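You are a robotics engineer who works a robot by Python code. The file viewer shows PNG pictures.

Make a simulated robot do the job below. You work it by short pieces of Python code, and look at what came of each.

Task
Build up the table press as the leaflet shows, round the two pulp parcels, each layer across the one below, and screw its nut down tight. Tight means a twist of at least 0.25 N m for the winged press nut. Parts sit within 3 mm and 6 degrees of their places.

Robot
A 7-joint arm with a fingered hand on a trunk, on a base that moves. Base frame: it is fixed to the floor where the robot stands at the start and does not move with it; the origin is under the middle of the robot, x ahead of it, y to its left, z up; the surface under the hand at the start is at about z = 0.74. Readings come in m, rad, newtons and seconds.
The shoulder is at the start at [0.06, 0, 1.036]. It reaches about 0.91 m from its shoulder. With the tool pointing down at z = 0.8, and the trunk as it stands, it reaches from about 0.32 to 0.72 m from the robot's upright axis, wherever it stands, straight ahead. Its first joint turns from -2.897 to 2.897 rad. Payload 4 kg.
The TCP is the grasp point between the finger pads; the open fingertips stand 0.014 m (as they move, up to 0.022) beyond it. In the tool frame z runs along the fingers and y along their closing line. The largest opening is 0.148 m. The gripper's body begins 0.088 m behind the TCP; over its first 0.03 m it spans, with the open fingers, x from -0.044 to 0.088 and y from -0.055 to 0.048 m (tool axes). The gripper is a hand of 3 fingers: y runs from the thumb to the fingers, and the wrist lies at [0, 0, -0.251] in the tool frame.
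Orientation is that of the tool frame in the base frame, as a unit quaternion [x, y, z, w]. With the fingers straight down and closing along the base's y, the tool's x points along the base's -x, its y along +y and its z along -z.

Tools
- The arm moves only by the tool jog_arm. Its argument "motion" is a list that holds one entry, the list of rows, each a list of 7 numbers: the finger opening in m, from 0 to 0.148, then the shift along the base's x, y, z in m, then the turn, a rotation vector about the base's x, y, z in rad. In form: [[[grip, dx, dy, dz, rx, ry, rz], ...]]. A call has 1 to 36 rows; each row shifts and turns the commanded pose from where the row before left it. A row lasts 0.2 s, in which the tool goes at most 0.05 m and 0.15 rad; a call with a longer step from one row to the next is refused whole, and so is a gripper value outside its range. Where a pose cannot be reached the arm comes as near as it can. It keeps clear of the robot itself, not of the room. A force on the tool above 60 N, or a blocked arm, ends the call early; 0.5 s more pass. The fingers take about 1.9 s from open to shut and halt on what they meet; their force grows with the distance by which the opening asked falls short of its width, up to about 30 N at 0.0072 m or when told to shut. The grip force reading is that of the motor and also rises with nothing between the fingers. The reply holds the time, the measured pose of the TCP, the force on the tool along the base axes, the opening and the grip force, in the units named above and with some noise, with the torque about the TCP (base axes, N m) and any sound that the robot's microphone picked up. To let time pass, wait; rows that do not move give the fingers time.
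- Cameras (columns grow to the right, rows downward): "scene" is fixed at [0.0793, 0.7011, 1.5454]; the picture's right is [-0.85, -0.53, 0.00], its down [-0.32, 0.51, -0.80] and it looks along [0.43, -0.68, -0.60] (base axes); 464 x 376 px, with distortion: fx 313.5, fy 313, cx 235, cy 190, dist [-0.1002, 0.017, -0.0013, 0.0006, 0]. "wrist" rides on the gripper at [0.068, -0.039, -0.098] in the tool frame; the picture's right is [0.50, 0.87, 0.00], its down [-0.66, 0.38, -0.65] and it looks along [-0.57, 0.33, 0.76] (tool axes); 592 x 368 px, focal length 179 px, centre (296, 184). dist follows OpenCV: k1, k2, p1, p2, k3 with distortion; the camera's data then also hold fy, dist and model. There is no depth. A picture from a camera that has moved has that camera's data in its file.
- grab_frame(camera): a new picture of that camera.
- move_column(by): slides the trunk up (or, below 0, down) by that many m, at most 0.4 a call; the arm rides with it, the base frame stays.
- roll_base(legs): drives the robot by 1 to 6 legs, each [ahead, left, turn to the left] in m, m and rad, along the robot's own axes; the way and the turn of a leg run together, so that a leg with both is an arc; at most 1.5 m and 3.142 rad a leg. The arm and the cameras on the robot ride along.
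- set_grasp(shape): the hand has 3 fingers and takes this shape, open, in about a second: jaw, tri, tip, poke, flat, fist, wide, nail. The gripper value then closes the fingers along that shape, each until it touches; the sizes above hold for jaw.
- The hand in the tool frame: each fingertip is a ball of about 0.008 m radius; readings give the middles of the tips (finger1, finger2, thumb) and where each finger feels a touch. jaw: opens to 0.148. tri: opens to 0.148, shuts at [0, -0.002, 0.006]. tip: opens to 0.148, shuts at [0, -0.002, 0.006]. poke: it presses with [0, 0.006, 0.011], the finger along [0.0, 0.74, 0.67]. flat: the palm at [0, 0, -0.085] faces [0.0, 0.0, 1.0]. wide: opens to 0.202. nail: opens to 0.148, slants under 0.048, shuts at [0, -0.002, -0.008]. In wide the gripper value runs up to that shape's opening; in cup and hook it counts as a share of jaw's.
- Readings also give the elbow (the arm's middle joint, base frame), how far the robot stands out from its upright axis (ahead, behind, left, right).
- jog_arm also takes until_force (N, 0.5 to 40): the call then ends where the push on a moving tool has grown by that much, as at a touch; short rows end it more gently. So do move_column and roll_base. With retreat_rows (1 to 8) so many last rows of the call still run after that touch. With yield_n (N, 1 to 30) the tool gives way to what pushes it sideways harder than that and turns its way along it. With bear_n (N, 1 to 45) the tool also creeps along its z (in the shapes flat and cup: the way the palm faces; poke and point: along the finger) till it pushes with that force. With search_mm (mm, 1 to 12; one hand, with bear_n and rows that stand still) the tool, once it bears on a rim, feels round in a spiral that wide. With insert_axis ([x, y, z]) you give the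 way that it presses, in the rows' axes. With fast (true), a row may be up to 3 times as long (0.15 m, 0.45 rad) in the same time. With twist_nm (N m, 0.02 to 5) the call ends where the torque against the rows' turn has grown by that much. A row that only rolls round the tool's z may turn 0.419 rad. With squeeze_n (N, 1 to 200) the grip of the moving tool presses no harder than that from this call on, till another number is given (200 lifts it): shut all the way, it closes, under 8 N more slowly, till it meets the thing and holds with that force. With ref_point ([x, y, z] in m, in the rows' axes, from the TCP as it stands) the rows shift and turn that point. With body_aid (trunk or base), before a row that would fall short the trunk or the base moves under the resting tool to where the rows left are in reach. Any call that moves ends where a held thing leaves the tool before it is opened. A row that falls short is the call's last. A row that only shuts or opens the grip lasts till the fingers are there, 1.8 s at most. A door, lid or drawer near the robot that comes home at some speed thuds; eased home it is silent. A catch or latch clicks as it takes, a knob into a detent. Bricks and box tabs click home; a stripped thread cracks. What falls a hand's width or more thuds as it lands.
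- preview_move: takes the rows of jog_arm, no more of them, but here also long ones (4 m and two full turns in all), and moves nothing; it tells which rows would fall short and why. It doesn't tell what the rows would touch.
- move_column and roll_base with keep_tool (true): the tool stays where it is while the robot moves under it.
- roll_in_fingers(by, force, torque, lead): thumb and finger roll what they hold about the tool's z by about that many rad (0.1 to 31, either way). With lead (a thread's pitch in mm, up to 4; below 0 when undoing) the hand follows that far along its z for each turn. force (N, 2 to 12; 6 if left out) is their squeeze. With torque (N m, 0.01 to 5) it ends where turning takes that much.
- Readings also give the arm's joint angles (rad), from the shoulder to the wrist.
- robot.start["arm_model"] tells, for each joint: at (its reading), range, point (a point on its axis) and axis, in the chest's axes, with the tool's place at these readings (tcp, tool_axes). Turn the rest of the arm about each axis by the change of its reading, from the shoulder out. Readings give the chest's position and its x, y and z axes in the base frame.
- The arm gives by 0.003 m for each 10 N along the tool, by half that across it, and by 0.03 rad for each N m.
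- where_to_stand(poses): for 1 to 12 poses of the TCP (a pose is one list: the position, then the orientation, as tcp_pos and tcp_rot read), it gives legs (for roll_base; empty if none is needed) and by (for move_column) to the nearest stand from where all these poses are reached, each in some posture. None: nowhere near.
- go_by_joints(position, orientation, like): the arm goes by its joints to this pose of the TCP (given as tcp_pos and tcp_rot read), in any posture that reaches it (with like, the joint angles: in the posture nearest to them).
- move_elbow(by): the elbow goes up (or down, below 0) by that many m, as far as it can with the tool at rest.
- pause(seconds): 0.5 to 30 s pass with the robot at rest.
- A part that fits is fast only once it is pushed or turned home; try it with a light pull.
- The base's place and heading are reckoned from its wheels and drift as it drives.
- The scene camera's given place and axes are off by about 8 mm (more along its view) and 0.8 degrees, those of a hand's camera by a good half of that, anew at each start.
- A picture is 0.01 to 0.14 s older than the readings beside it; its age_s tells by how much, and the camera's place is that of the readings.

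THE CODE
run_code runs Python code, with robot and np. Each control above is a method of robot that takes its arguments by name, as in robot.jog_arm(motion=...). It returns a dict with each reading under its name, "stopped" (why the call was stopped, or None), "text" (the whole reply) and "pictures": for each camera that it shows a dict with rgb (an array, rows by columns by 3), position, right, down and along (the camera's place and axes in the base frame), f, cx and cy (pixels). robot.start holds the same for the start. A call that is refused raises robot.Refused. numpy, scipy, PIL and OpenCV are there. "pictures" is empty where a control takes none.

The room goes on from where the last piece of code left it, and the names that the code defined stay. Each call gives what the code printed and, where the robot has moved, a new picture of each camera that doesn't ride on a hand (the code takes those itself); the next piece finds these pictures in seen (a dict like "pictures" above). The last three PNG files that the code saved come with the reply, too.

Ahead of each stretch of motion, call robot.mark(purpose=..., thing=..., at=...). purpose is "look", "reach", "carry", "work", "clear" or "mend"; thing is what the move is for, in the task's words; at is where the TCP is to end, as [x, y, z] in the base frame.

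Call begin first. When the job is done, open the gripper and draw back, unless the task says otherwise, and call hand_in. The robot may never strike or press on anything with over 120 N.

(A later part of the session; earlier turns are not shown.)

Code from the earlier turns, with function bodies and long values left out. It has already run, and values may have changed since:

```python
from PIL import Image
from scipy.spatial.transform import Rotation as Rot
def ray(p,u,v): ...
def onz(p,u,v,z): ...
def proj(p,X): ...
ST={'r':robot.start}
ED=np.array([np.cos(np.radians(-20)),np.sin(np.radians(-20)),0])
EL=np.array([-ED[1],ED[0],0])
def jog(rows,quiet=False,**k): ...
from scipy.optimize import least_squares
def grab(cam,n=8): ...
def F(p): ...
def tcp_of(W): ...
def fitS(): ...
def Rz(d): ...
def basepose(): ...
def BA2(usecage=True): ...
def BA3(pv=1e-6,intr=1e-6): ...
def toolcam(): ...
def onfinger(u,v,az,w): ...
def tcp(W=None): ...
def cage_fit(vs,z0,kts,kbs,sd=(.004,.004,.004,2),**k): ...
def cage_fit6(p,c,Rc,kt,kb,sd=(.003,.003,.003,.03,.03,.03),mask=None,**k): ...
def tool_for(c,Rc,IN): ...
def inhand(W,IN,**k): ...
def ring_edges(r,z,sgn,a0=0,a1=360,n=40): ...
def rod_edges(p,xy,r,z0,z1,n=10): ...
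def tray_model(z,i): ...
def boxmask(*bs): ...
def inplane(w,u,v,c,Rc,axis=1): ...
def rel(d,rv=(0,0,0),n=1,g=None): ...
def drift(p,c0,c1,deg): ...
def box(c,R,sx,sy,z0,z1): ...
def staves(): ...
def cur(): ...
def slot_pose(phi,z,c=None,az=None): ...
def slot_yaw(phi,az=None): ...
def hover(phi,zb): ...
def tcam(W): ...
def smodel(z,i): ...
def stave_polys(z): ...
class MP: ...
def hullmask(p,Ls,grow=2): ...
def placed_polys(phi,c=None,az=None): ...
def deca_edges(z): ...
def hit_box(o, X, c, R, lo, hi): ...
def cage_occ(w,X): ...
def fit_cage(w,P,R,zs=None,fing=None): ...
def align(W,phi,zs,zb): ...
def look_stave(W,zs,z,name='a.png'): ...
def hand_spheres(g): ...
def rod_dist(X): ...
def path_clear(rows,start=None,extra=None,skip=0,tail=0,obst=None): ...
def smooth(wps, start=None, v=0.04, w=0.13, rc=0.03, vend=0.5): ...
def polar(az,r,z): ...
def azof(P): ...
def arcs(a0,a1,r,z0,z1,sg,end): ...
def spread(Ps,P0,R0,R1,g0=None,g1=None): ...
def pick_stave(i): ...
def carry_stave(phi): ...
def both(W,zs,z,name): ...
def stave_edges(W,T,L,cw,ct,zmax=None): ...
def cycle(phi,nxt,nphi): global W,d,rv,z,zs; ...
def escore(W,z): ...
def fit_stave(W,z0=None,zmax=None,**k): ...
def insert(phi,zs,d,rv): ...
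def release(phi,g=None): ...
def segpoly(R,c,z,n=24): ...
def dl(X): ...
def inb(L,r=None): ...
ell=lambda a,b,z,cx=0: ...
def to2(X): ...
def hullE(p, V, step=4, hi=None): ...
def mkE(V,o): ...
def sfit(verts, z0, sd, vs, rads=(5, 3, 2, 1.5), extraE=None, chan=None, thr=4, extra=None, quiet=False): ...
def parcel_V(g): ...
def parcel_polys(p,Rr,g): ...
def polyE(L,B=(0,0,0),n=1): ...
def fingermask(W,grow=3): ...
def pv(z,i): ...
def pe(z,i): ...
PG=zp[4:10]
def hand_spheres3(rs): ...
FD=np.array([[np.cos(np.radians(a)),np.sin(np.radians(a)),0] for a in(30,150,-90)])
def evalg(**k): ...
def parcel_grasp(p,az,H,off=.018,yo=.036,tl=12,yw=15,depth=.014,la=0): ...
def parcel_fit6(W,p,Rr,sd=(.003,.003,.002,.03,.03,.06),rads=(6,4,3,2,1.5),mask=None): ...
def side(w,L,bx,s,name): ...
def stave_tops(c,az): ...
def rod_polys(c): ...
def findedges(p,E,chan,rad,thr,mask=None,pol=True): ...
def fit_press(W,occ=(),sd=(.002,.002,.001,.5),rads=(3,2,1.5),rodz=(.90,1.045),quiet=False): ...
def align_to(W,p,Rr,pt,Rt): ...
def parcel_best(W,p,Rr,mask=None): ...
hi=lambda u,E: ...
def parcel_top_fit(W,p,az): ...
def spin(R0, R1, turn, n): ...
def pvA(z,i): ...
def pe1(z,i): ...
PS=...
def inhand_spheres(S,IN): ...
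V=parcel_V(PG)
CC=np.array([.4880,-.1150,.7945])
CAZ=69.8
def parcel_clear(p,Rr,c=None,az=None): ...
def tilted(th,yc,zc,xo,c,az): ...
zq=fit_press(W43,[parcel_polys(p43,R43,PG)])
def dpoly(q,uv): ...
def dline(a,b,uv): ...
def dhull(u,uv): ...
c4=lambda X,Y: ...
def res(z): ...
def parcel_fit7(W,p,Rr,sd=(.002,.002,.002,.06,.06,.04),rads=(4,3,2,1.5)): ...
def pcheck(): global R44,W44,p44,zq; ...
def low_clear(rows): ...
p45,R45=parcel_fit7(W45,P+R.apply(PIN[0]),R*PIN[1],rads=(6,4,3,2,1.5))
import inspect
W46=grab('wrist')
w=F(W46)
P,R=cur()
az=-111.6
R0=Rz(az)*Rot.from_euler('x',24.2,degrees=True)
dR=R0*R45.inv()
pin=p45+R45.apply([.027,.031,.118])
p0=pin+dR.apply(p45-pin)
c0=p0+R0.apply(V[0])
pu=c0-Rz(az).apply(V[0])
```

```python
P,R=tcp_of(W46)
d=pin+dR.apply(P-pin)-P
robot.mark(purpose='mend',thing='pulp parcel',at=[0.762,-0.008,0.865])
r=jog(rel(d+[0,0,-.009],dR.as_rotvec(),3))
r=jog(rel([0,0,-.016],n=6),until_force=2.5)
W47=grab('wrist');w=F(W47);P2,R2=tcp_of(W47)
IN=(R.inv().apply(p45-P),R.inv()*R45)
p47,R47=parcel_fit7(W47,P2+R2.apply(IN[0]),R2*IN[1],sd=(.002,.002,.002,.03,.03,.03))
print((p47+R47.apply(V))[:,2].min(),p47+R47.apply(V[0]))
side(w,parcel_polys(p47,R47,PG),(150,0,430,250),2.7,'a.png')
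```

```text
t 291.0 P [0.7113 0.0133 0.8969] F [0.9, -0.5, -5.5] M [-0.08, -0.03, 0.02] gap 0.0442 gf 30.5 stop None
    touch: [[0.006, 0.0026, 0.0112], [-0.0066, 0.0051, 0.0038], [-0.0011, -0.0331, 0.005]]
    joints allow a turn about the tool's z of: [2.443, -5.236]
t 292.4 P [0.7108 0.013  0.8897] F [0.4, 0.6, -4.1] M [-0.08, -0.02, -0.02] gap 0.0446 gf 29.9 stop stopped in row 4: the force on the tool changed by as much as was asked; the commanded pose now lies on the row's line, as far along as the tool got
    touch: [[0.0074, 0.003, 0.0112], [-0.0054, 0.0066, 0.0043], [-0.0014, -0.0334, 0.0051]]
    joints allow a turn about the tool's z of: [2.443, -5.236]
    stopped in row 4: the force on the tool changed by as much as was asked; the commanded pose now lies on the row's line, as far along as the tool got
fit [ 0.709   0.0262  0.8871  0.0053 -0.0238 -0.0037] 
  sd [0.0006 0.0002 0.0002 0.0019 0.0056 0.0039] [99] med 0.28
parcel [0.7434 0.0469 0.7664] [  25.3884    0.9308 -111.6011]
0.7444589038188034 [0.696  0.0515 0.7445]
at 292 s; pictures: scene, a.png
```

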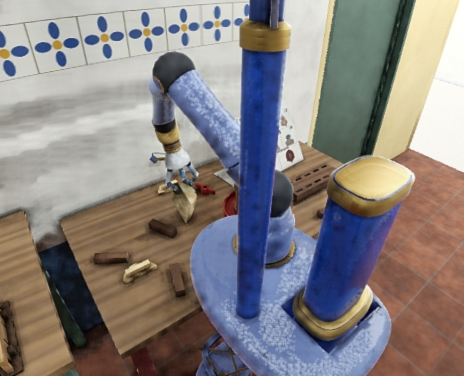

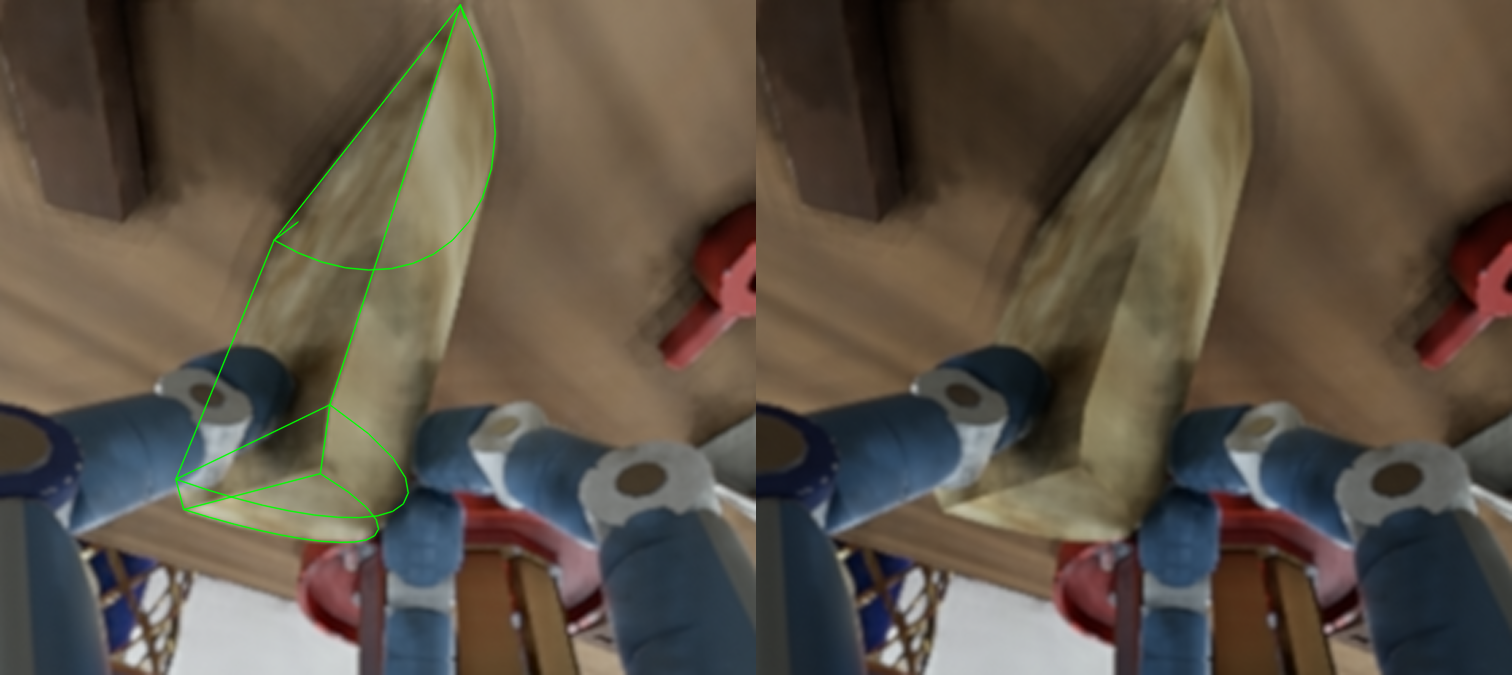

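```python
c0=p47+R47.apply(V[0]);pin=p47+R47.apply([.027,.031,.118]);ax=Rz(-111.6).apply([1,0,0])
ths=np.radians(np.r_[0,1.5,np.linspace(4.5,22,6),24])
pts=np.array([c0+Rot.from_rotvec(-ax*t).apply(pin-c0) for t in ths]);pts[1:,2]-=.0015
rows=[[0.,*map(float,d),0,0,0] for d in np.diff(pts,axis=0)];print(pts[-1]-pts[0])
r=jog(rows,until_force=12)
W48=grab('wrist');w=F(W48)
Rr=Rot.from_rotvec(-ax*ths[-1])*R47;p48,R48=parcel_fit7(W48,c0-[0,0,.0015]-Rr.apply(V[0]),Rr,sd=(.003,.003,.002,.05,.05,.05),rads=(6,4,3,2,1.5))
print(p48+R48.apply(V[[0,8,15]]))
side(w,parcel_polys(p48,R48,PG),(150,0,430,250),2.7,'a.png')
```

```text
[ 0.0516 -0.0204 -0.0231]
t 295.3 P [ 0.7629 -0.0076  0.8685] F [-0.1, 0.6, 0.0] M [0.25, 0.23, 0.03] gap 0.0442 gf 29.8 stop None
    touch: [[0.0058, -0.0002, 0.0038], [-0.0075, 0.0059, 0.0005], [0.0003, -0.0319, 0.0056]]
    joints allow a turn about the tool's z of: [2.269, -5.061]
fit [ 0.7624  0.0061  0.8649 -0.0507  0.0156  0.006 ] 
  sd [0.0009 0.0003 0.0002 0.0032 0.0086 0.0039] [82] med 0.25
parcel [0.7471 0.0395 0.743 ] [   1.6354   -2.1781 -111.6366]
[[ 0.6951  0.0455  0.7421]
 [ 0.7321 -0.0107  0.7451]
 [ 0.7891  0.0083  0.745 ]]
at 295 s; pictures: scene, a.png
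```

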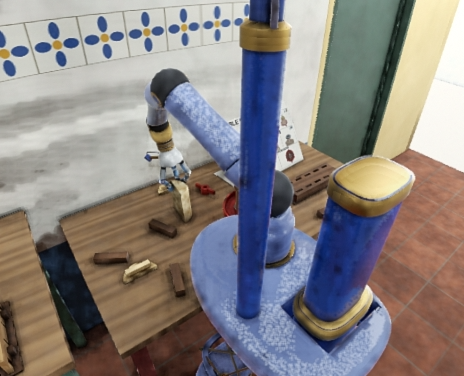

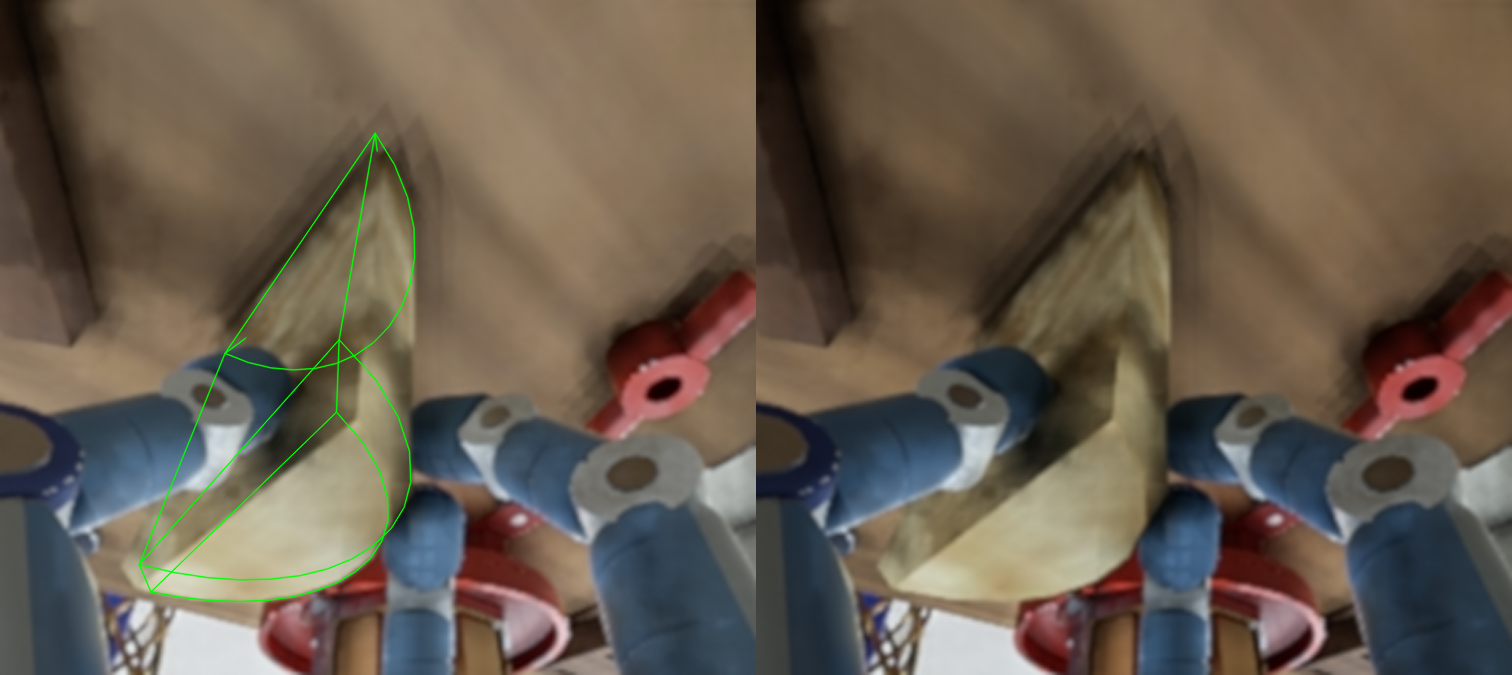

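```python
def pnp(w,idx,uv,p,Rr,sd=(.01,.01,.01,.2,.2,.2)):
    f=lambda z:np.r_[(proj(w,p+z[:3]+(Rot.from_rotvec(z[3:])*Rr).apply(V[idx]))-uv).ravel()/1.2,z/np.array(sd)]
    s=least_squares(f,np.zeros(6));print(s.fun[:-6].round(1));return p+s.x[:3],Rot.from_rotvec(s.x[3:])*Rr
uv=np.array([(355,422),(362,345),(385,155),(142,588),(123,567),(226,333)])/2.7+[150,0]-.3
q,Rq=pnp(w,[63,47,31,48,32,16],uv,p48,R48);print(q,Rq.as_euler('xyz',degrees=True))
p48,R48=parcel_fit7(W48,q,Rq,sd=(.002,.002,.002,.03,.03,.03),rads=(3,2,1.5))
print(p48+R48.apply(V[[0,8,15]]))
side(w,parcel_polys(p48,R48,PG),(150,0,430,250),2.7,'a.png')
```

```text
[ 0.1 -0.6 -0.1  1.5  1.3 -2.4 -1.  -0.2  1.2 -2.6 -2.   5.1]
[0.747  0.0374 0.7428] [   1.4656   -2.8069 -116.1035]
fit [ 0.758   0.0041  0.8644  0.0135 -0.0122 -0.0172] 
  sd [0.0011 0.0003 0.0003 0.0034 0.0101 0.0055] [82] med 0.31
parcel [0.7465 0.0394 0.7426] [   1.7439   -1.804  -117.0989]
[[ 0.6953  0.0504  0.7415]
 [ 0.7268 -0.0091  0.7444]
 [ 0.7854  0.0044  0.7446]]
at 295 s; pictures: a.png
```

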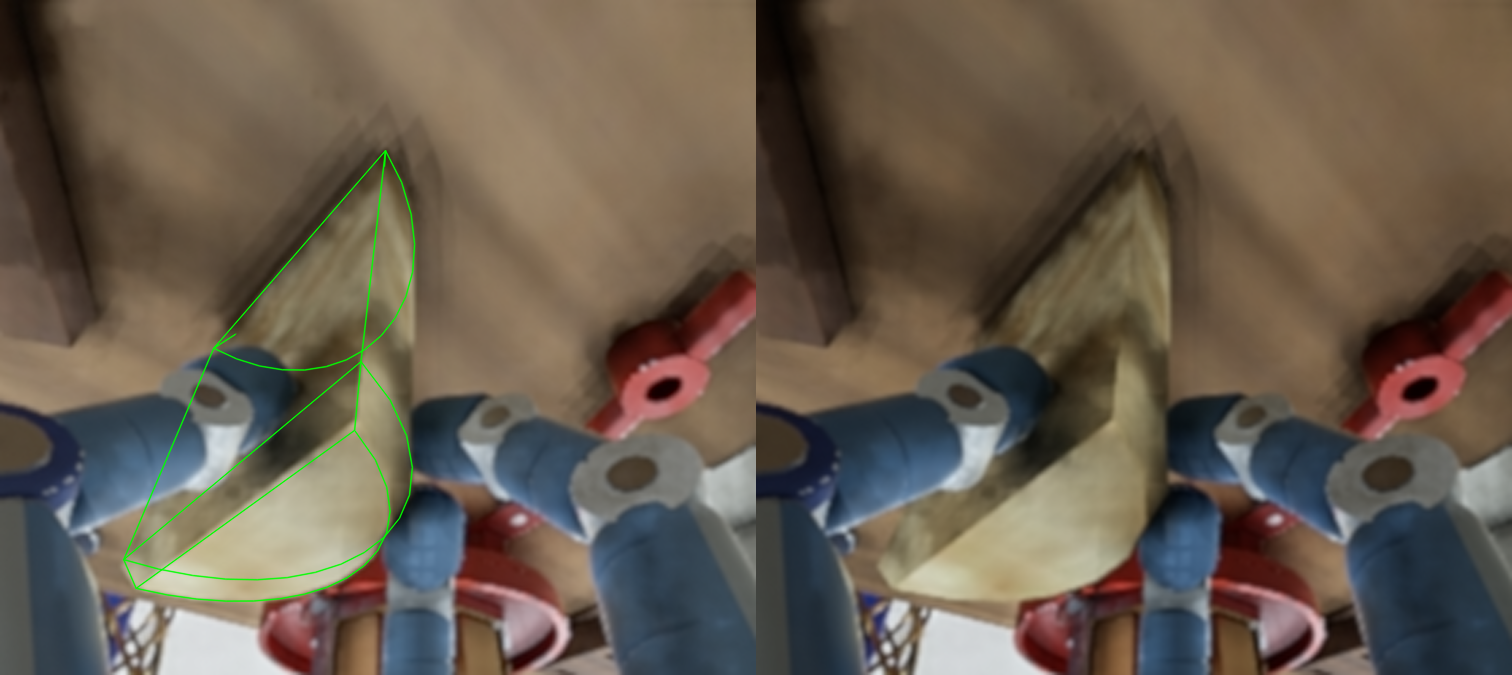

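```python
P,R=tcp_of(W48);print('tcp in parcel',R48.inv().apply(P-p48),'axes',R48.inv().apply(R.apply(FD)).round(3),R48.inv().apply(R.apply([0,0,1])))
print(ST['r']['fingertips'])
for t in ST['r']['fingertips']+ST['r']['touch']:
    X=R48.inv().apply(P+R.apply(t)-p48);print(X,np.hypot(*X[:2]))
for k in range(3):
    print(k,[ (round(r_,3),round(float(np.hypot(*R48.inv().apply(P+R.apply(FD[k]*r_+[0,0,.005])-p48)[:2])),4)) for r_ in np.arange(.01,.085,.01)])
for kw in [dict(off=.023,yo=.026,tl=5,yw=0,la=60),dict(off=.02,yo=.022,tl=8,yw=0,la=60),dict(off=.018,yo=.02,tl=10,yw=0,la=60),dict(off=.02,yo=.02,tl=10,yw=0,la=75),dict(off=.022,yo=.02,tl=8,yw=0,la=60)]:
    evalg(depth=.0145,**kw)
```

```text
tcp in parcel [0.0367 0.0407 0.1231] axes [[ 0.246  0.96  -0.132]
 [ 0.709 -0.674  0.206]
 [-0.956 -0.286 -0.073]] [ 0.1251 -0.1669 -0.978 ]
[[0.0086, 0.0045, 0.0041], [-0.0066, 0.0101, -0.0037], [-0.0002, -0.0367, 0.0037]]
[0.0393 0.0494 0.1177] 0.06310379913085046
[0.0477 0.038  0.1287] 0.060957459493035375
[0.0022 0.0294 0.1168] 0.029479758739402916
[0.0355 0.0455 0.1182] 0.05767343826796663
[0.0444 0.0352 0.1245] 0.056704345048423775
[0.0069 0.0309 0.1152] 0.031680777843198
0 [(np.float64(0.01), 0.0635), (np.float64(0.02), 0.0726), (np.float64(0.03), 0.082), (np.float64(0.04), 0.0914), (np.float64(0.05), 0.1009), (np.float64(0.06), 0.1105), (np.float64(0.07), 0.1202), (np.float64(0.08), 0.1299)]
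1 [(np.float64(0.01), 0.0554), (np.float64(0.02), 0.0579), (np.float64(0.03), 0.0618), (np.float64(0.04), 0.067), (np.float64(0.05), 0.0731), (np.float64(0.06), 0.0799), (np.float64(0.07), 0.0873), (np.float64(0.08), 0.0951)]
2 [(np.float64(0.01), 0.0463), (np.float64(0.02), 0.0387), (np.float64(0.03), 0.0325), (np.float64(0.04), 0.0284), (np.float64(0.05), 0.0276), (np.float64(0.06), 0.0302), (np.float64(0.07), 0.0356), (np.float64(0.08), 0.0426)]
{'depth': 0.0145, 'off': 0.023, 'yo': 0.026, 'tl': 5, 'yw': 0, 'la': 60} r [0.031 0.062 0.024] balls [[0.041, 0.05, -0.022], [0.057, -0.031, -0.017], [0.001, 0.023, -0.018]] drop 0.047 clear [-0.0017 -0.0017]
{'depth': 0.0145, 'off': 0.02, 'yo': 0.022, 'tl': 8, 'yw': 0, 'la': 60} r [0.037 0.064 0.02 ] balls [[0.04, 0.051, -0.025], [0.054, -0.036, -0.015], [0.001, 0.019, -0.018]] drop 0.05 clear [0.0019 0.0019]
{'depth': 0.0145, 'off': 0.018, 'yo': 0.02, 'tl': 10, 'yw': 0, 'la': 60} r [0.04  0.064 0.018] balls [[0.039, 0.051, -0.026], [0.052, -0.038, -0.014], [0.001, 0.017, -0.018]] drop 0.051 clear [0.0008 0.0018]
{'depth': 0.0145, 'off': 0.02, 'yo': 0.02, 'tl': 10, 'yw': 0, 'la': 75} r [0.038 0.066 0.018] balls [[0.039, 0.052, -0.026], [0.053, -0.037, -0.011], [0.001, 0.019, -0.019]] drop 0.051 clear [0.0027 0.0031]
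{'depth': 0.0145, 'off': 0.022, 'yo': 0.02, 'tl': 8, 'yw': 0, 'la': 60} r [0.036 0.067 0.018] balls [[0.038, 0.053, -0.025], [0.054, -0.037, -0.015], [0.001, 0.021, -0.018]] drop 0.05 clear [0.0014 0.0014]
at 295 s; pictures: none, as the robot has not moved
```

```python
def evalg2(**k):
    P,R=parcel_grasp([0,0,0],0,PG[2],**k);rs=[];B=[];al=[]
    for i,e in enumerate(FD):
        for r_ in np.arange(.082,.007,-.0005):
            X=P+R.apply(e*r_+[0,0,.005])
            if X[0]>PG[1]-.0075 and np.hypot(*X[:2])<PG[0]+.0075: break
        rs.append(r_);B.append(X-[0,0,PG[2]]);n=np.r_[X[:2],0]/np.hypot(*X[:2]) if i<2 else np.array([-1,0,0]);al.append(np.degrees(np.arccos(n@R.apply(e))))
    B=np.array(B);drop=.9505-(.9255+B[:2,2].min());o=[]
    for add in(0,.008):
        S=hand_spheres3(np.array(rs)+add);X=P+R.apply(S[:,:3])+[CC[0]+.001,CC[1],.791+drop];d=rod_dist(X)-S[:,3];o+=[d[18:27].min(),d[27:].min()]
    return np.array(rs),B,np.array(al),drop,np.array(o)
res=[]
import itertools
for off,yo,tl,yw,la in itertools.product([.018,.021,.024],[.018,.022,.026],[5,8,11],[-5,0,5],[45,60,80]):
    k=dict(off=off,yo=yo,tl=tl,yw=yw,la=la,depth=.015);rs,B,al,drop,o=evalg2(**k)
    if al.max()<30 and rs.max()<.068 and B[:,2].max()<-.0135: res.append((o.min(),k,rs,B,al,drop,o))
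res.sort(key=lambda t:-t[0])
for t in res[:8]: print(t[1],t[2].round(3),t[3].round(3).tolist(),t[4].round(0),round(t[5],3),t[6].round(4))
```

```text
{'off': 0.024, 'yo': 0.022, 'tl': 11, 'yw': 0, 'la': 45, 'depth': 0.015} [0.034 0.067 0.02 ] [[0.038, 0.052, -0.026], [0.055, -0.034, -0.017], [0.001, 0.024, -0.017]] [12. 28.  8.] 0.051 [0.007  0.0072 0.0077 0.0072]
{'off': 0.021, 'yo': 0.026, 'tl': 11, 'yw': 5, 'la': 45, 'depth': 0.015} [0.033 0.064 0.024] [[0.044, 0.047, -0.026], [0.053, -0.037, -0.016], [0.001, 0.023, -0.017]] [14. 29.  9.] 0.051 [0.0061 0.0079 0.0075 0.0079]
{'off': 0.024, 'yo': 0.022, 'tl': 11, 'yw': 0, 'la': 60, 'depth': 0.015} [0.034 0.066 0.02 ] [[0.038, 0.052, -0.026], [0.055, -0.034, -0.014], [0.001, 0.023, -0.018]] [13. 28.  5.] 0.051 [0.0068 0.0061 0.0075 0.0061]
{'off': 0.021, 'yo': 0.022, 'tl': 11, 'yw': 5, 'la': 45, 'depth': 0.015} [0.036 0.068 0.02 ] [[0.042, 0.05, -0.027], [0.05, -0.041, -0.015], [0.001, 0.022, -0.017]] [12. 26.  9.] 0.052 [0.0057 0.0061 0.0072 0.0061]
{'off': 0.024, 'yo': 0.018, 'tl': 11, 'yw': -5, 'la': 45, 'depth': 0.015} [0.036 0.067 0.016] [[0.032, 0.056, -0.026], [0.056, -0.032, -0.018], [0.001, 0.022, -0.017]] [12. 25. 10.] 0.051 [0.0055 0.0061 0.0056 0.0061]
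{'off': 0.024, 'yo': 0.018, 'tl': 11, 'yw': -5, 'la': 60, 'depth': 0.015} [0.036 0.067 0.016] [[0.033, 0.056, -0.027], [0.057, -0.032, -0.014], [0.001, 0.022, -0.018]] [12. 26.  8.] 0.052 [0.0053 0.0057 0.0054 0.0057]
{'off': 0.024, 'yo': 0.022, 'tl': 11, 'yw': -5, 'la': 45, 'depth': 0.015} [0.034 0.064 0.02 ] [[0.035, 0.054, -0.026], [0.058, -0.029, -0.018], [0.001, 0.022, -0.017]] [13. 28. 10.] 0.051 [0.0052 0.0063 0.0053 0.0063]
{'off': 0.024, 'yo': 0.022, 'tl': 11, 'yw': -5, 'la': 60, 'depth': 0.015} [0.034 0.063 0.02 ] [[0.036, 0.054, -0.026], [0.058, -0.028, -0.015], [0.001, 0.022, -0.018]] [14. 29.  8.] 0.051 [0.005  0.0072 0.0051 0.0072]
at 295 s; pictures: none, as the robot has not moved
```

```python
GK=dict(off=.023,yo=.021,tl=10,yw=0,la=50,depth=.016);print(evalg2(**GK))
azp=-117.1;pu=np.array([.7465,.0394,.7425])
Pg,Rg=parcel_grasp(pu,azp,PG[2],**GK);P,R=tcp_of(W48)
sh=Rz(azp).apply([.006,.003,0])+[0,0,.001]
rows=rel(sh,n=2,g=.148)+rel([0,0,0],n=5,g=.148)+rel(Pg-P-sh,(Rg*R.inv()).as_rotvec(),n=4,g=.148)
print(Pg-P,(Rg*R.inv()).as_rotvec())
r=jog(rows)
W49=grab('wrist');w=F(W49)
p49,R49=parcel_fit7(W49,pu,Rz(azp),sd=(.003,.003,.002,.02,.02,.06),rads=(6,4,3,2,1.5))
side(w,parcel_polys(p49,R49,PG),(150,0,430,280),2.7,'a.png')
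```

```text
(array([0.0355, 0.067 , 0.0195]), array([[ 0.0379,  0.0527, -0.027 ],
       [ 0.0542, -0.0354, -0.0169],
       [ 0.0011,  0.0225, -0.0187]]), array([11.4397, 26.7385,  6.4231]), np.float64(0.05199489630909171), array([0.0059, 0.0048, 0.0067, 0.0048]))
[-0.007   0.0168 -0.0072] [ 0.1988 -0.1138 -0.2953]
t 298.0 P [0.7574 0.0092 0.8617] F [0.0, 0.4, 0.5] M [0.0, 0.02, 0.0] gap 0.1469 gf 0.1 stop None
    joints allow a turn about the tool's z of: [2.094, -5.411]
fit [ 0.7581 -0.0008  0.8628 -0.0004 -0.0019  0.0082] 
  sd [0.0003 0.0001 0.0002 0.0015 0.003  0.002 ] [127] med 0.24
parcel [0.745  0.0394 0.7428] [   0.1061    0.0268 -116.6329]
at 298 s; pictures: scene, a.png
```

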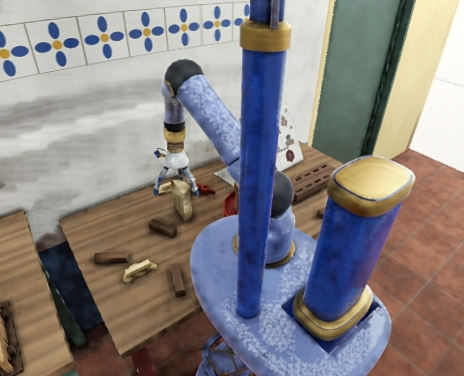

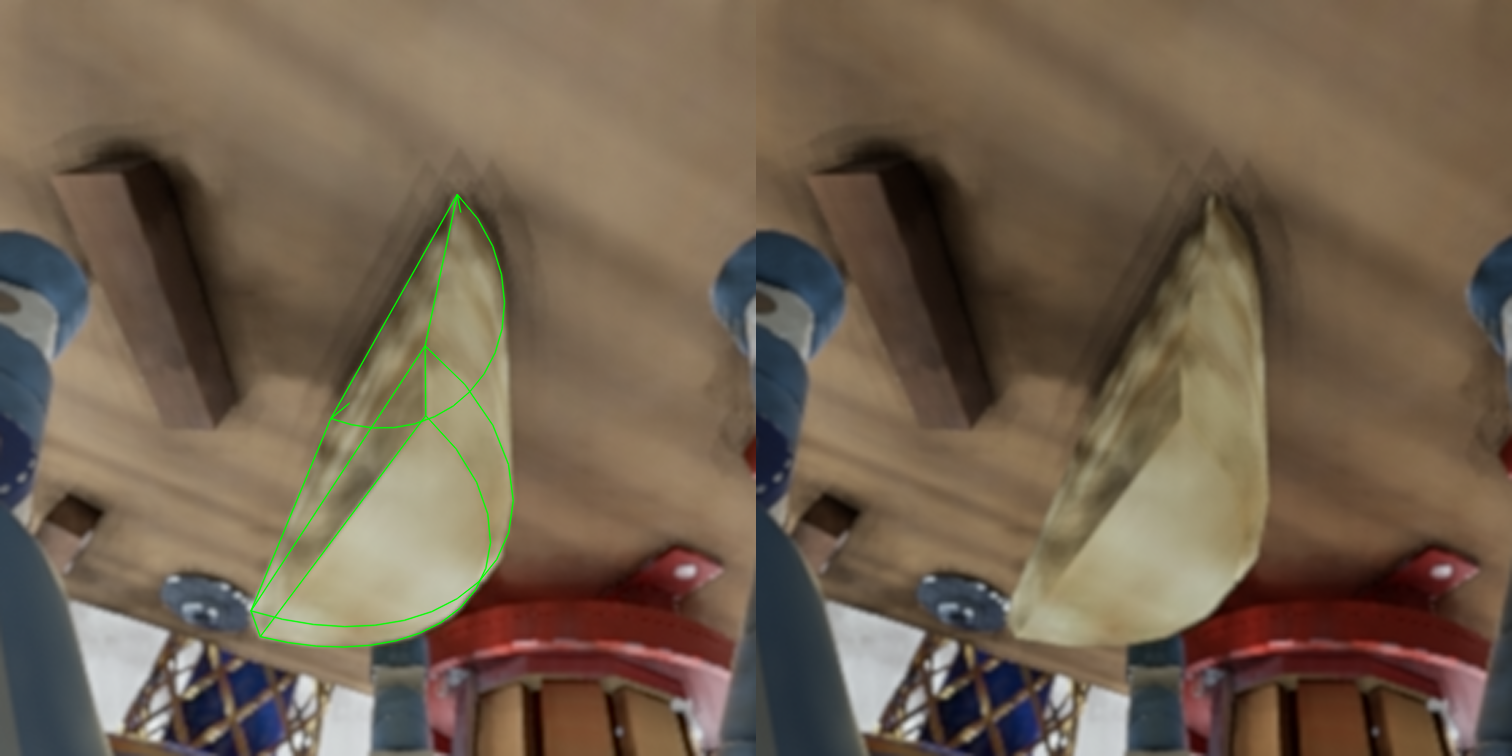

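```python
Pg,Rg=parcel_grasp(p49,-116.6,PG[2],**GK);P,R=tcp_of(W49);print(Pg-P,(Rg*R.inv()).as_rotvec())
robot.mark(purpose='mend',thing='pulp parcel',at=list(map(float,Pg)))
r=jog(rel(Pg-P,(Rg*R.inv()).as_rotvec(),1,g=.135)+rel([0,0,0],n=8,g=0))
print(r['fingertips'])
W50=grab('wrist');w=F(W50)
p50,R50=parcel_fit7(W50,p49,R49,sd=(.003,.003,.002,.03,.03,.06))
P,R=tcp_of(W50)
for t in r['fingertips']: X=R50.inv().apply(P+R.apply(t)-p50);print(X,np.hypot(*X[:2]))
side(w,parcel_polys(p50,R50,PG),(150,0,430,280),2.7,'a.png')
```

```text
[-0.0002  0.0003  0.0009] [0.016  0.0022 0.0141]
t 305.2 P [0.7571 0.0097 0.8619] F [-0.9, -0.9, 0.6] M [-0.13, 0.07, 0.05] gap 0.0499 gf 29.9 stop None
    mean force: [-0.23, -0.73, 0.13]
    touch: [[0.0252, 0.0142, 0.0056], [-0.0494, 0.0274, 0.0056], [-0.0003, -0.0128, 0.0044]]
    joints allow a turn about the tool's z of: [2.094, -5.411]
[[0.0275, 0.0169, 0.0048], [-0.0515, 0.0304, 0.0057], [0.0004, -0.016, 0.005]]
fit [ 0.7588 -0.0029  0.8643 -0.0007 -0.0045 -0.0146] 
  sd [0.0003 0.0001 0.0002 0.0014 0.0028 0.0025] [101] med 0.25
parcel [0.7467 0.0374 0.7442] [   0.3511    0.11   -117.4682]
[0.0356 0.0494 0.1065] 0.060892002378283114
[ 0.0512 -0.0287  0.1155] 0.058683622841668365
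[0.0037 0.0221 0.1137] 0.022435042976278283
at 305 s; pictures: scene, a.png
```

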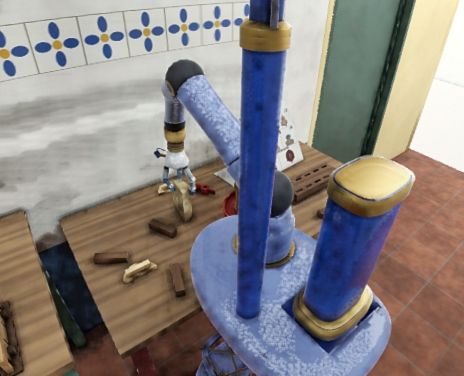

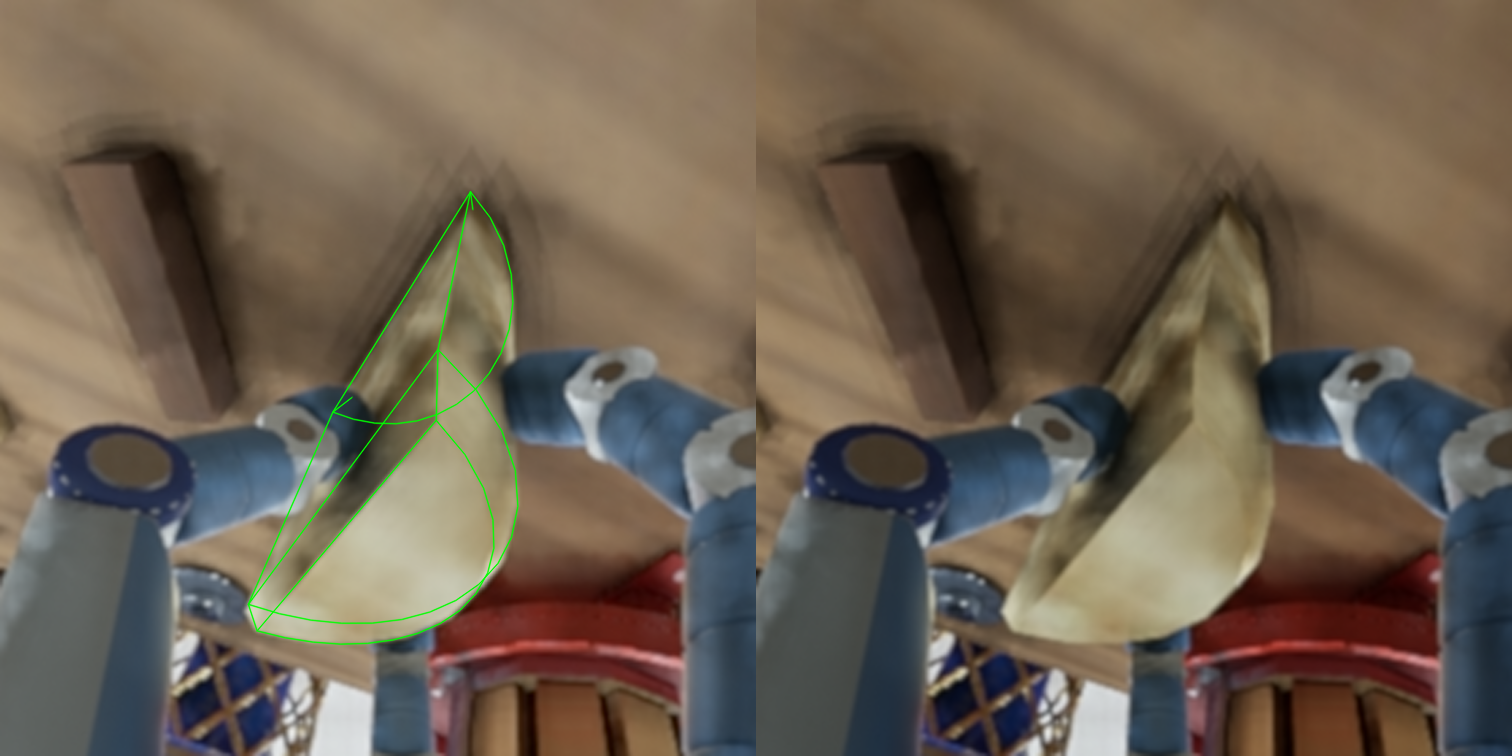

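```python
P,R=tcp_of(W50);PIN=(R.inv().apply(p50-P),R.inv()*R50)
robot.mark(purpose='carry',thing='pulp parcel',at=[.757,.0097,.91])
r=jog(rel([0,0,.008])+rel([0,0,.04],n=2));print(r['fingertips'])
W51=grab('wrist');w=F(W51);P,R=tcp_of(W51)
p51,R51=parcel_fit7(W51,P+R.apply(PIN[0]),R*PIN[1],sd=(.002,.002,.002,.04,.04,.04))
PIN=(R.inv().apply(p51-P),R.inv()*R51)
side(w,parcel_polys(p51,R51,PG),(150,0,430,280),2.7,'a.png')
print(PS.shape, PS[:3], basepose())
```

```text
t 307.0 P [0.7561 0.0099 0.9089] F [0.4, -0.1, -4.8] M [-0.04, -0.11, 0.0] gap 0.0498 gf 30.0 stop None
    touch: [[0.0246, 0.014, 0.0065], [-0.0492, 0.0254, 0.0052], [0.0001, -0.0119, 0.0049]]
    joints allow a turn about the tool's z of: [2.094, -5.411]
[[0.0287, 0.0171, 0.005], [-0.0515, 0.0304, 0.0057], [0.0004, -0.016, 0.005]]
fit [ 0.7591 -0.0017  0.9119  0.022  -0.0023  0.0001] 
  sd [0.0003 0.0001 0.0002 0.0014 0.0025 0.0022] [109] med 0.27
parcel [0.7479 0.0418 0.7928] [  -0.0266    1.6124 -117.6643]
(92, 4) [[ 0.0084 -0.0569  0.      0.002 ]
 [ 0.0084 -0.0569  0.045   0.002 ]
 [ 0.0084 -0.0569  0.09    0.002 ]] (array([0.2512, 0.195 ]), -0.35)
at 307 s; pictures: scene, a.png
```

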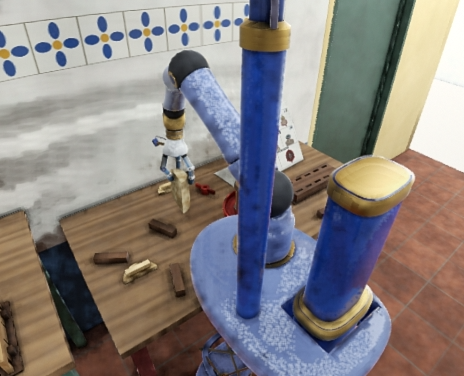

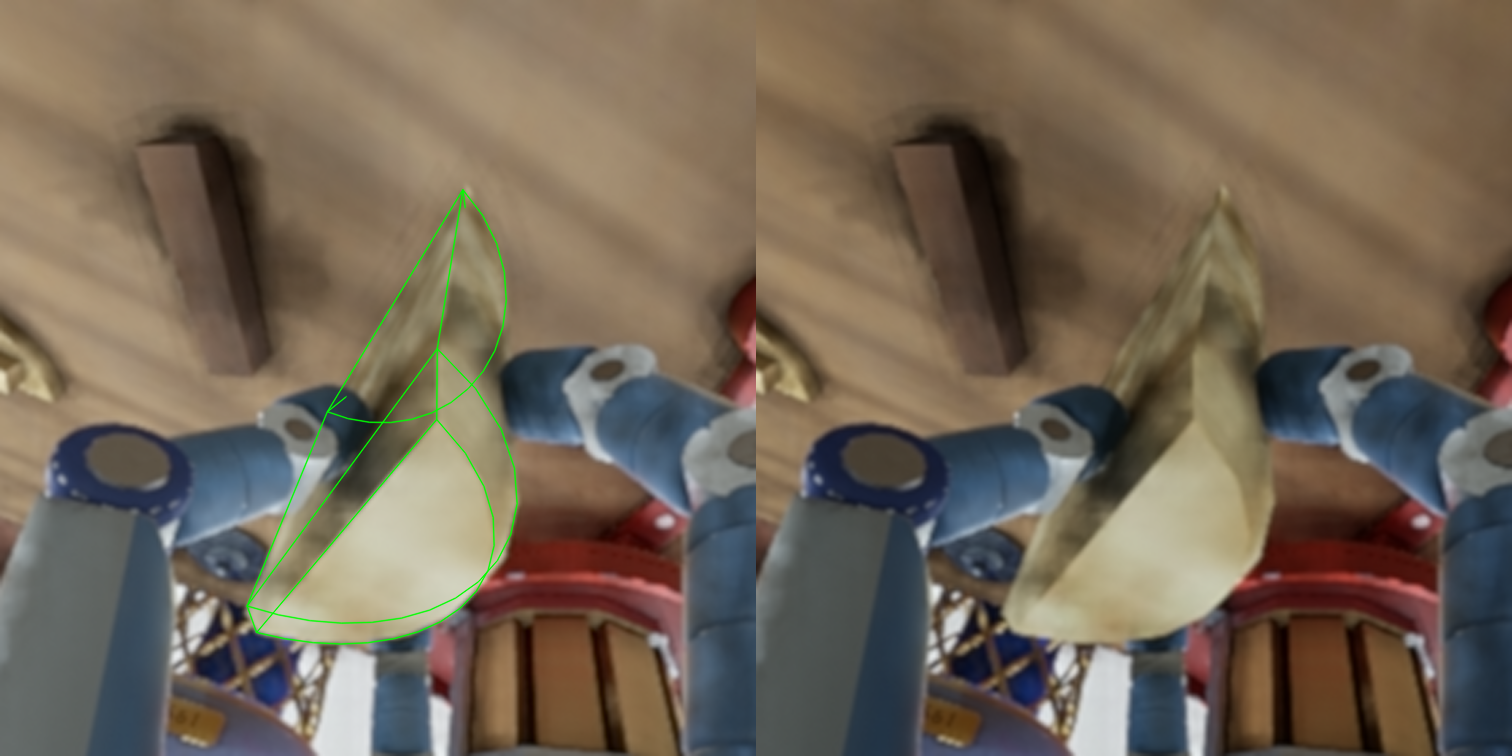

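```python
def DL(d,l,z): return np.array([*(d*np.array(ED)[:2]+l*np.array(EL)[:2]),z])
print(dl(CC))
dC,lC=dl(CC)[:2];Rt=Rz(CAZ+180)
wp=[tool_for(DL(.64,.20,.93),Rt,PIN),tool_for(DL(dC+.082,lC+.01,.962),Rt,PIN),tool_for(DL(dC+.06,lC-.014,.962),Rt,PIN),tool_for(DL(dC,lC-.012,.958),Rt,PIN)]
rows=smooth([(a,b,None) for a,b in wp],v=.035)
ex=inhand_spheres(PS,PIN)
print(len(rows),path_clear(rows,extra=ex).round(3))
print(robot.preview_move(motion=[rows])['text'])
```

```text
[0.4979 0.0588 0.7945]
14 [0.229 0.224 0.215 0.206 0.196 0.187 0.178 0.168 0.159 0.15  0.141 0.131 0.116 0.102 0.088 0.075 0.062 0.049 0.037 0.027 0.015 0.009 0.006 0.013
 0.012 0.012 0.012 0.011]
every row is in reach
fingertips at the last pose, as now bent (base frame): [[0.518, -0.178, 1.064], [0.438, -0.164, 1.073], [0.502, -0.138, 1.071]]
at 307 s; pictures: scene
```

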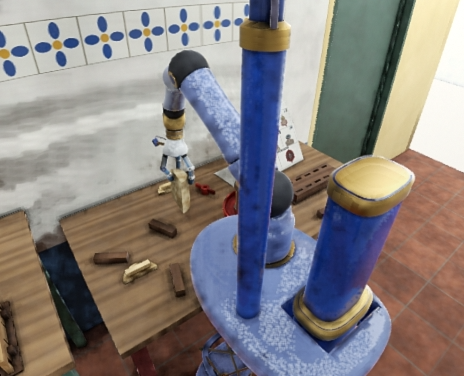

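```python
wp=[tool_for(DL(.65,.20,.935),Rt,PIN),tool_for(DL(dC+.10,lC+.015,.962),Rt,PIN),tool_for(DL(dC+.068,lC-.017,.962),Rt,PIN),tool_for(DL(dC,lC-.012,.958),Rt,PIN)]
rows=smooth([(a,b,None) for a,b in wp],v=.032)
print(len(rows),path_clear(rows,extra=ex).min())
Pend,Rend=tool_for([CC[0],CC[1],.843],Rt,PIN)
robot.mark(purpose='carry',thing='pulp parcel',at=list(map(float,Pend)))
r=jog(rows)
pcheck()
```

```text
16 0.011465046219294226
t 310.6 P [ 0.4981 -0.1541  1.075 ] F [0.5, -0.1, -4.2] M [-0.02, -0.08, 0.05] gap 0.0494 gf 30.1 stop None
    touch: [[0.0251, 0.0128, 0.006], [-0.0501, 0.0257, 0.0062], [-0.0003, -0.0122, 0.0054]]
    joints allow a turn about the tool's z of: [3.142, -3.84]
fit [ 0.5032 -0.1642  1.0785  0.0012 -0.0104 -0.0129] 
  sd [0.0003 0.0001 0.0002 0.0014 0.0023 0.0025] [109] med 0.36
parcel [ 0.4872 -0.1254  0.9583] [   0.5976    0.2561 -110.9215]
fit [ 0.4877 -0.1147  0.7954 69.4315] 
  sd [0.0001 0.0001 0.0003 0.1154] n [136] med 0.31
(0.9317, 0.0112) [[ 0.0235 -0.0473  0.9577]
 [ 0.0183 -0.0537  0.9681]
 [ 0.0191  0.0601  0.9693]]
at 311 s; pictures: scene, a.png
```

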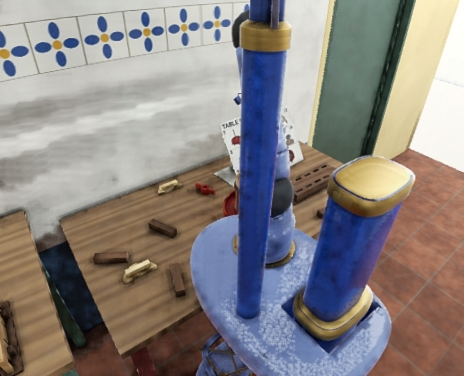

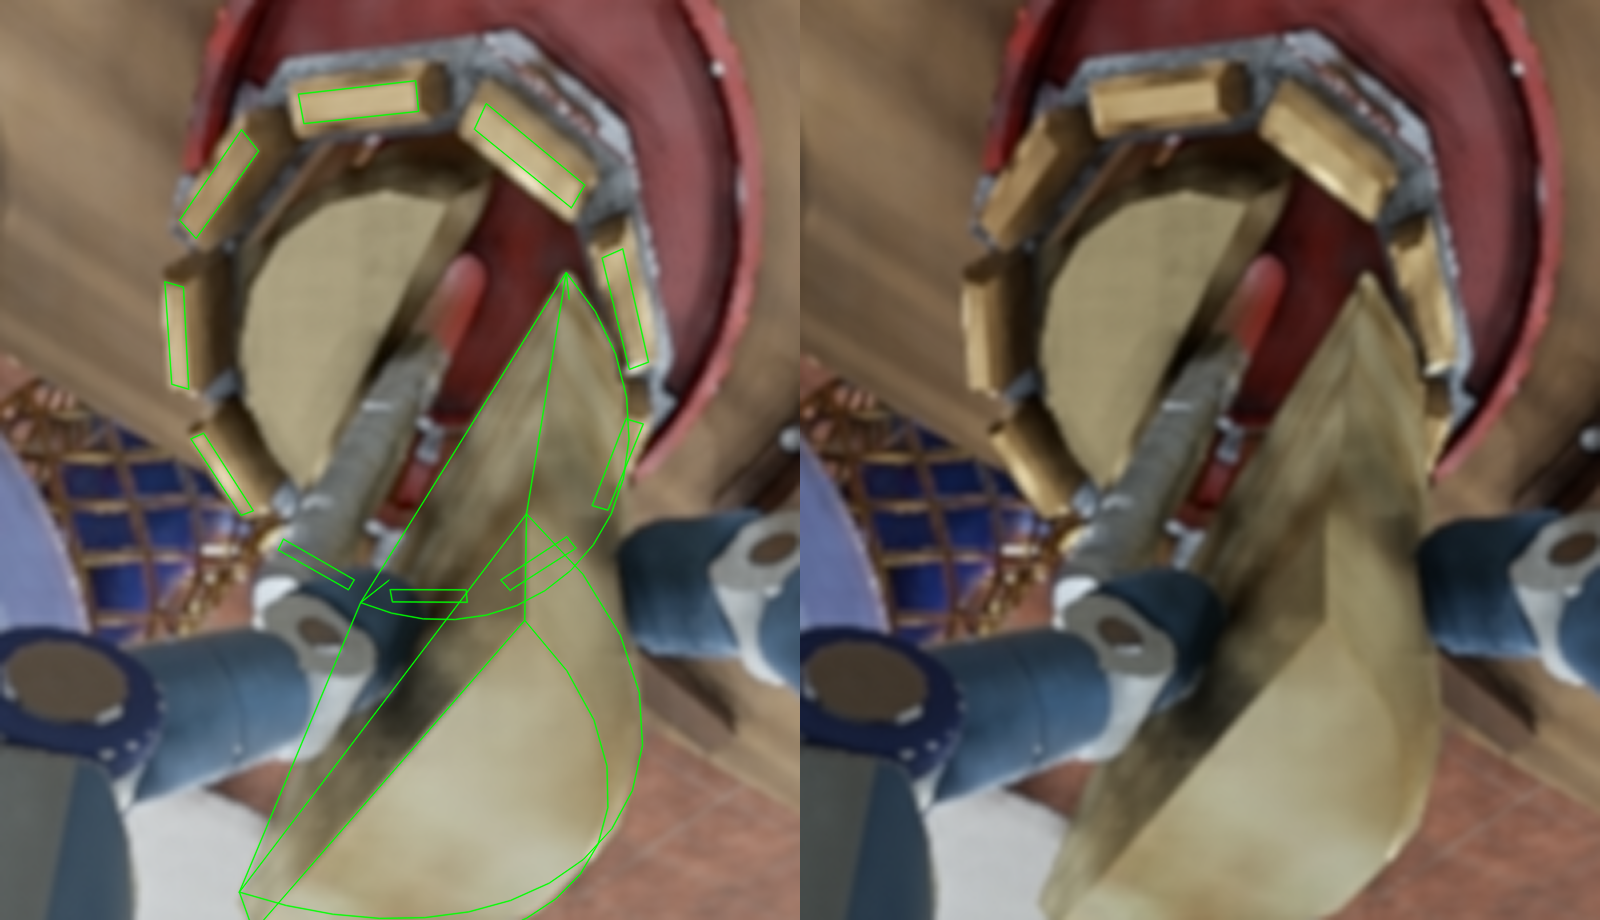

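```python
Rt=Rz(zq[3]+180);pt=np.array([*zq[:2],.951])+Rt.apply([.0015,0,0])
d,rv=align_to(W44,p44,R44,pt,Rt);print(d,rv)
r=jog(rel(d,rv,2))
r=jog(rel([0,0,-.035],n=4),until_force=5)
P,R=tcp_of(W44);PIN=(R.inv().apply(p44-P),R.inv()*R44)
pcheck()
```

```text
[ 0.0014  0.0095 -0.0075] [-0.0005  0.0113  0.0062]
t 311.5 P [ 0.4977 -0.144   1.0672] F [0.3, -0.5, -4.3] M [-0.01, -0.15, 0.01] gap 0.0495 gf 30.3 stop None
    touch: [[0.0244, 0.0116, 0.0059], [-0.0495, 0.0239, 0.0065], [-0.0003, -0.0137, 0.0047]]
    joints allow a turn about the tool's z of: [3.142, -3.84]
t 313.3 P [ 0.4981 -0.1456  1.0335] F [0.5, 1.0, -6.0] M [-0.04, -0.11, -0.01] gap 0.0495 gf 30.0 stop None
    touch: [[0.0252, 0.0122, 0.0067], [-0.049, 0.0242, 0.0061], [0.0011, -0.0141, 0.0051]]
    joints allow a turn about the tool's z of: [3.142, -4.014]
fit [ 0.503  -0.1538  1.0364 -0.0052  0.002  -0.0017] 
  sd [0.0003 0.0001 0.0002 0.0014 0.0028 0.0029] [94] med 0.26
parcel [ 0.4855 -0.115   0.9165] [  -0.1502   -0.0222 -111.0724]
fit [ 0.4871 -0.1144  0.7946 69.8437] 
  sd [0.0001 0.0001 0.0002 0.0941] n [115] med 0.35
(0.0055, 0.002) [[ 0.0139 -0.0521  0.9166]
 [ 0.0086 -0.0583  0.927 ]
 [ 0.0104  0.0555  0.9267]]
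at 313 s; pictures: scene, a.png
```

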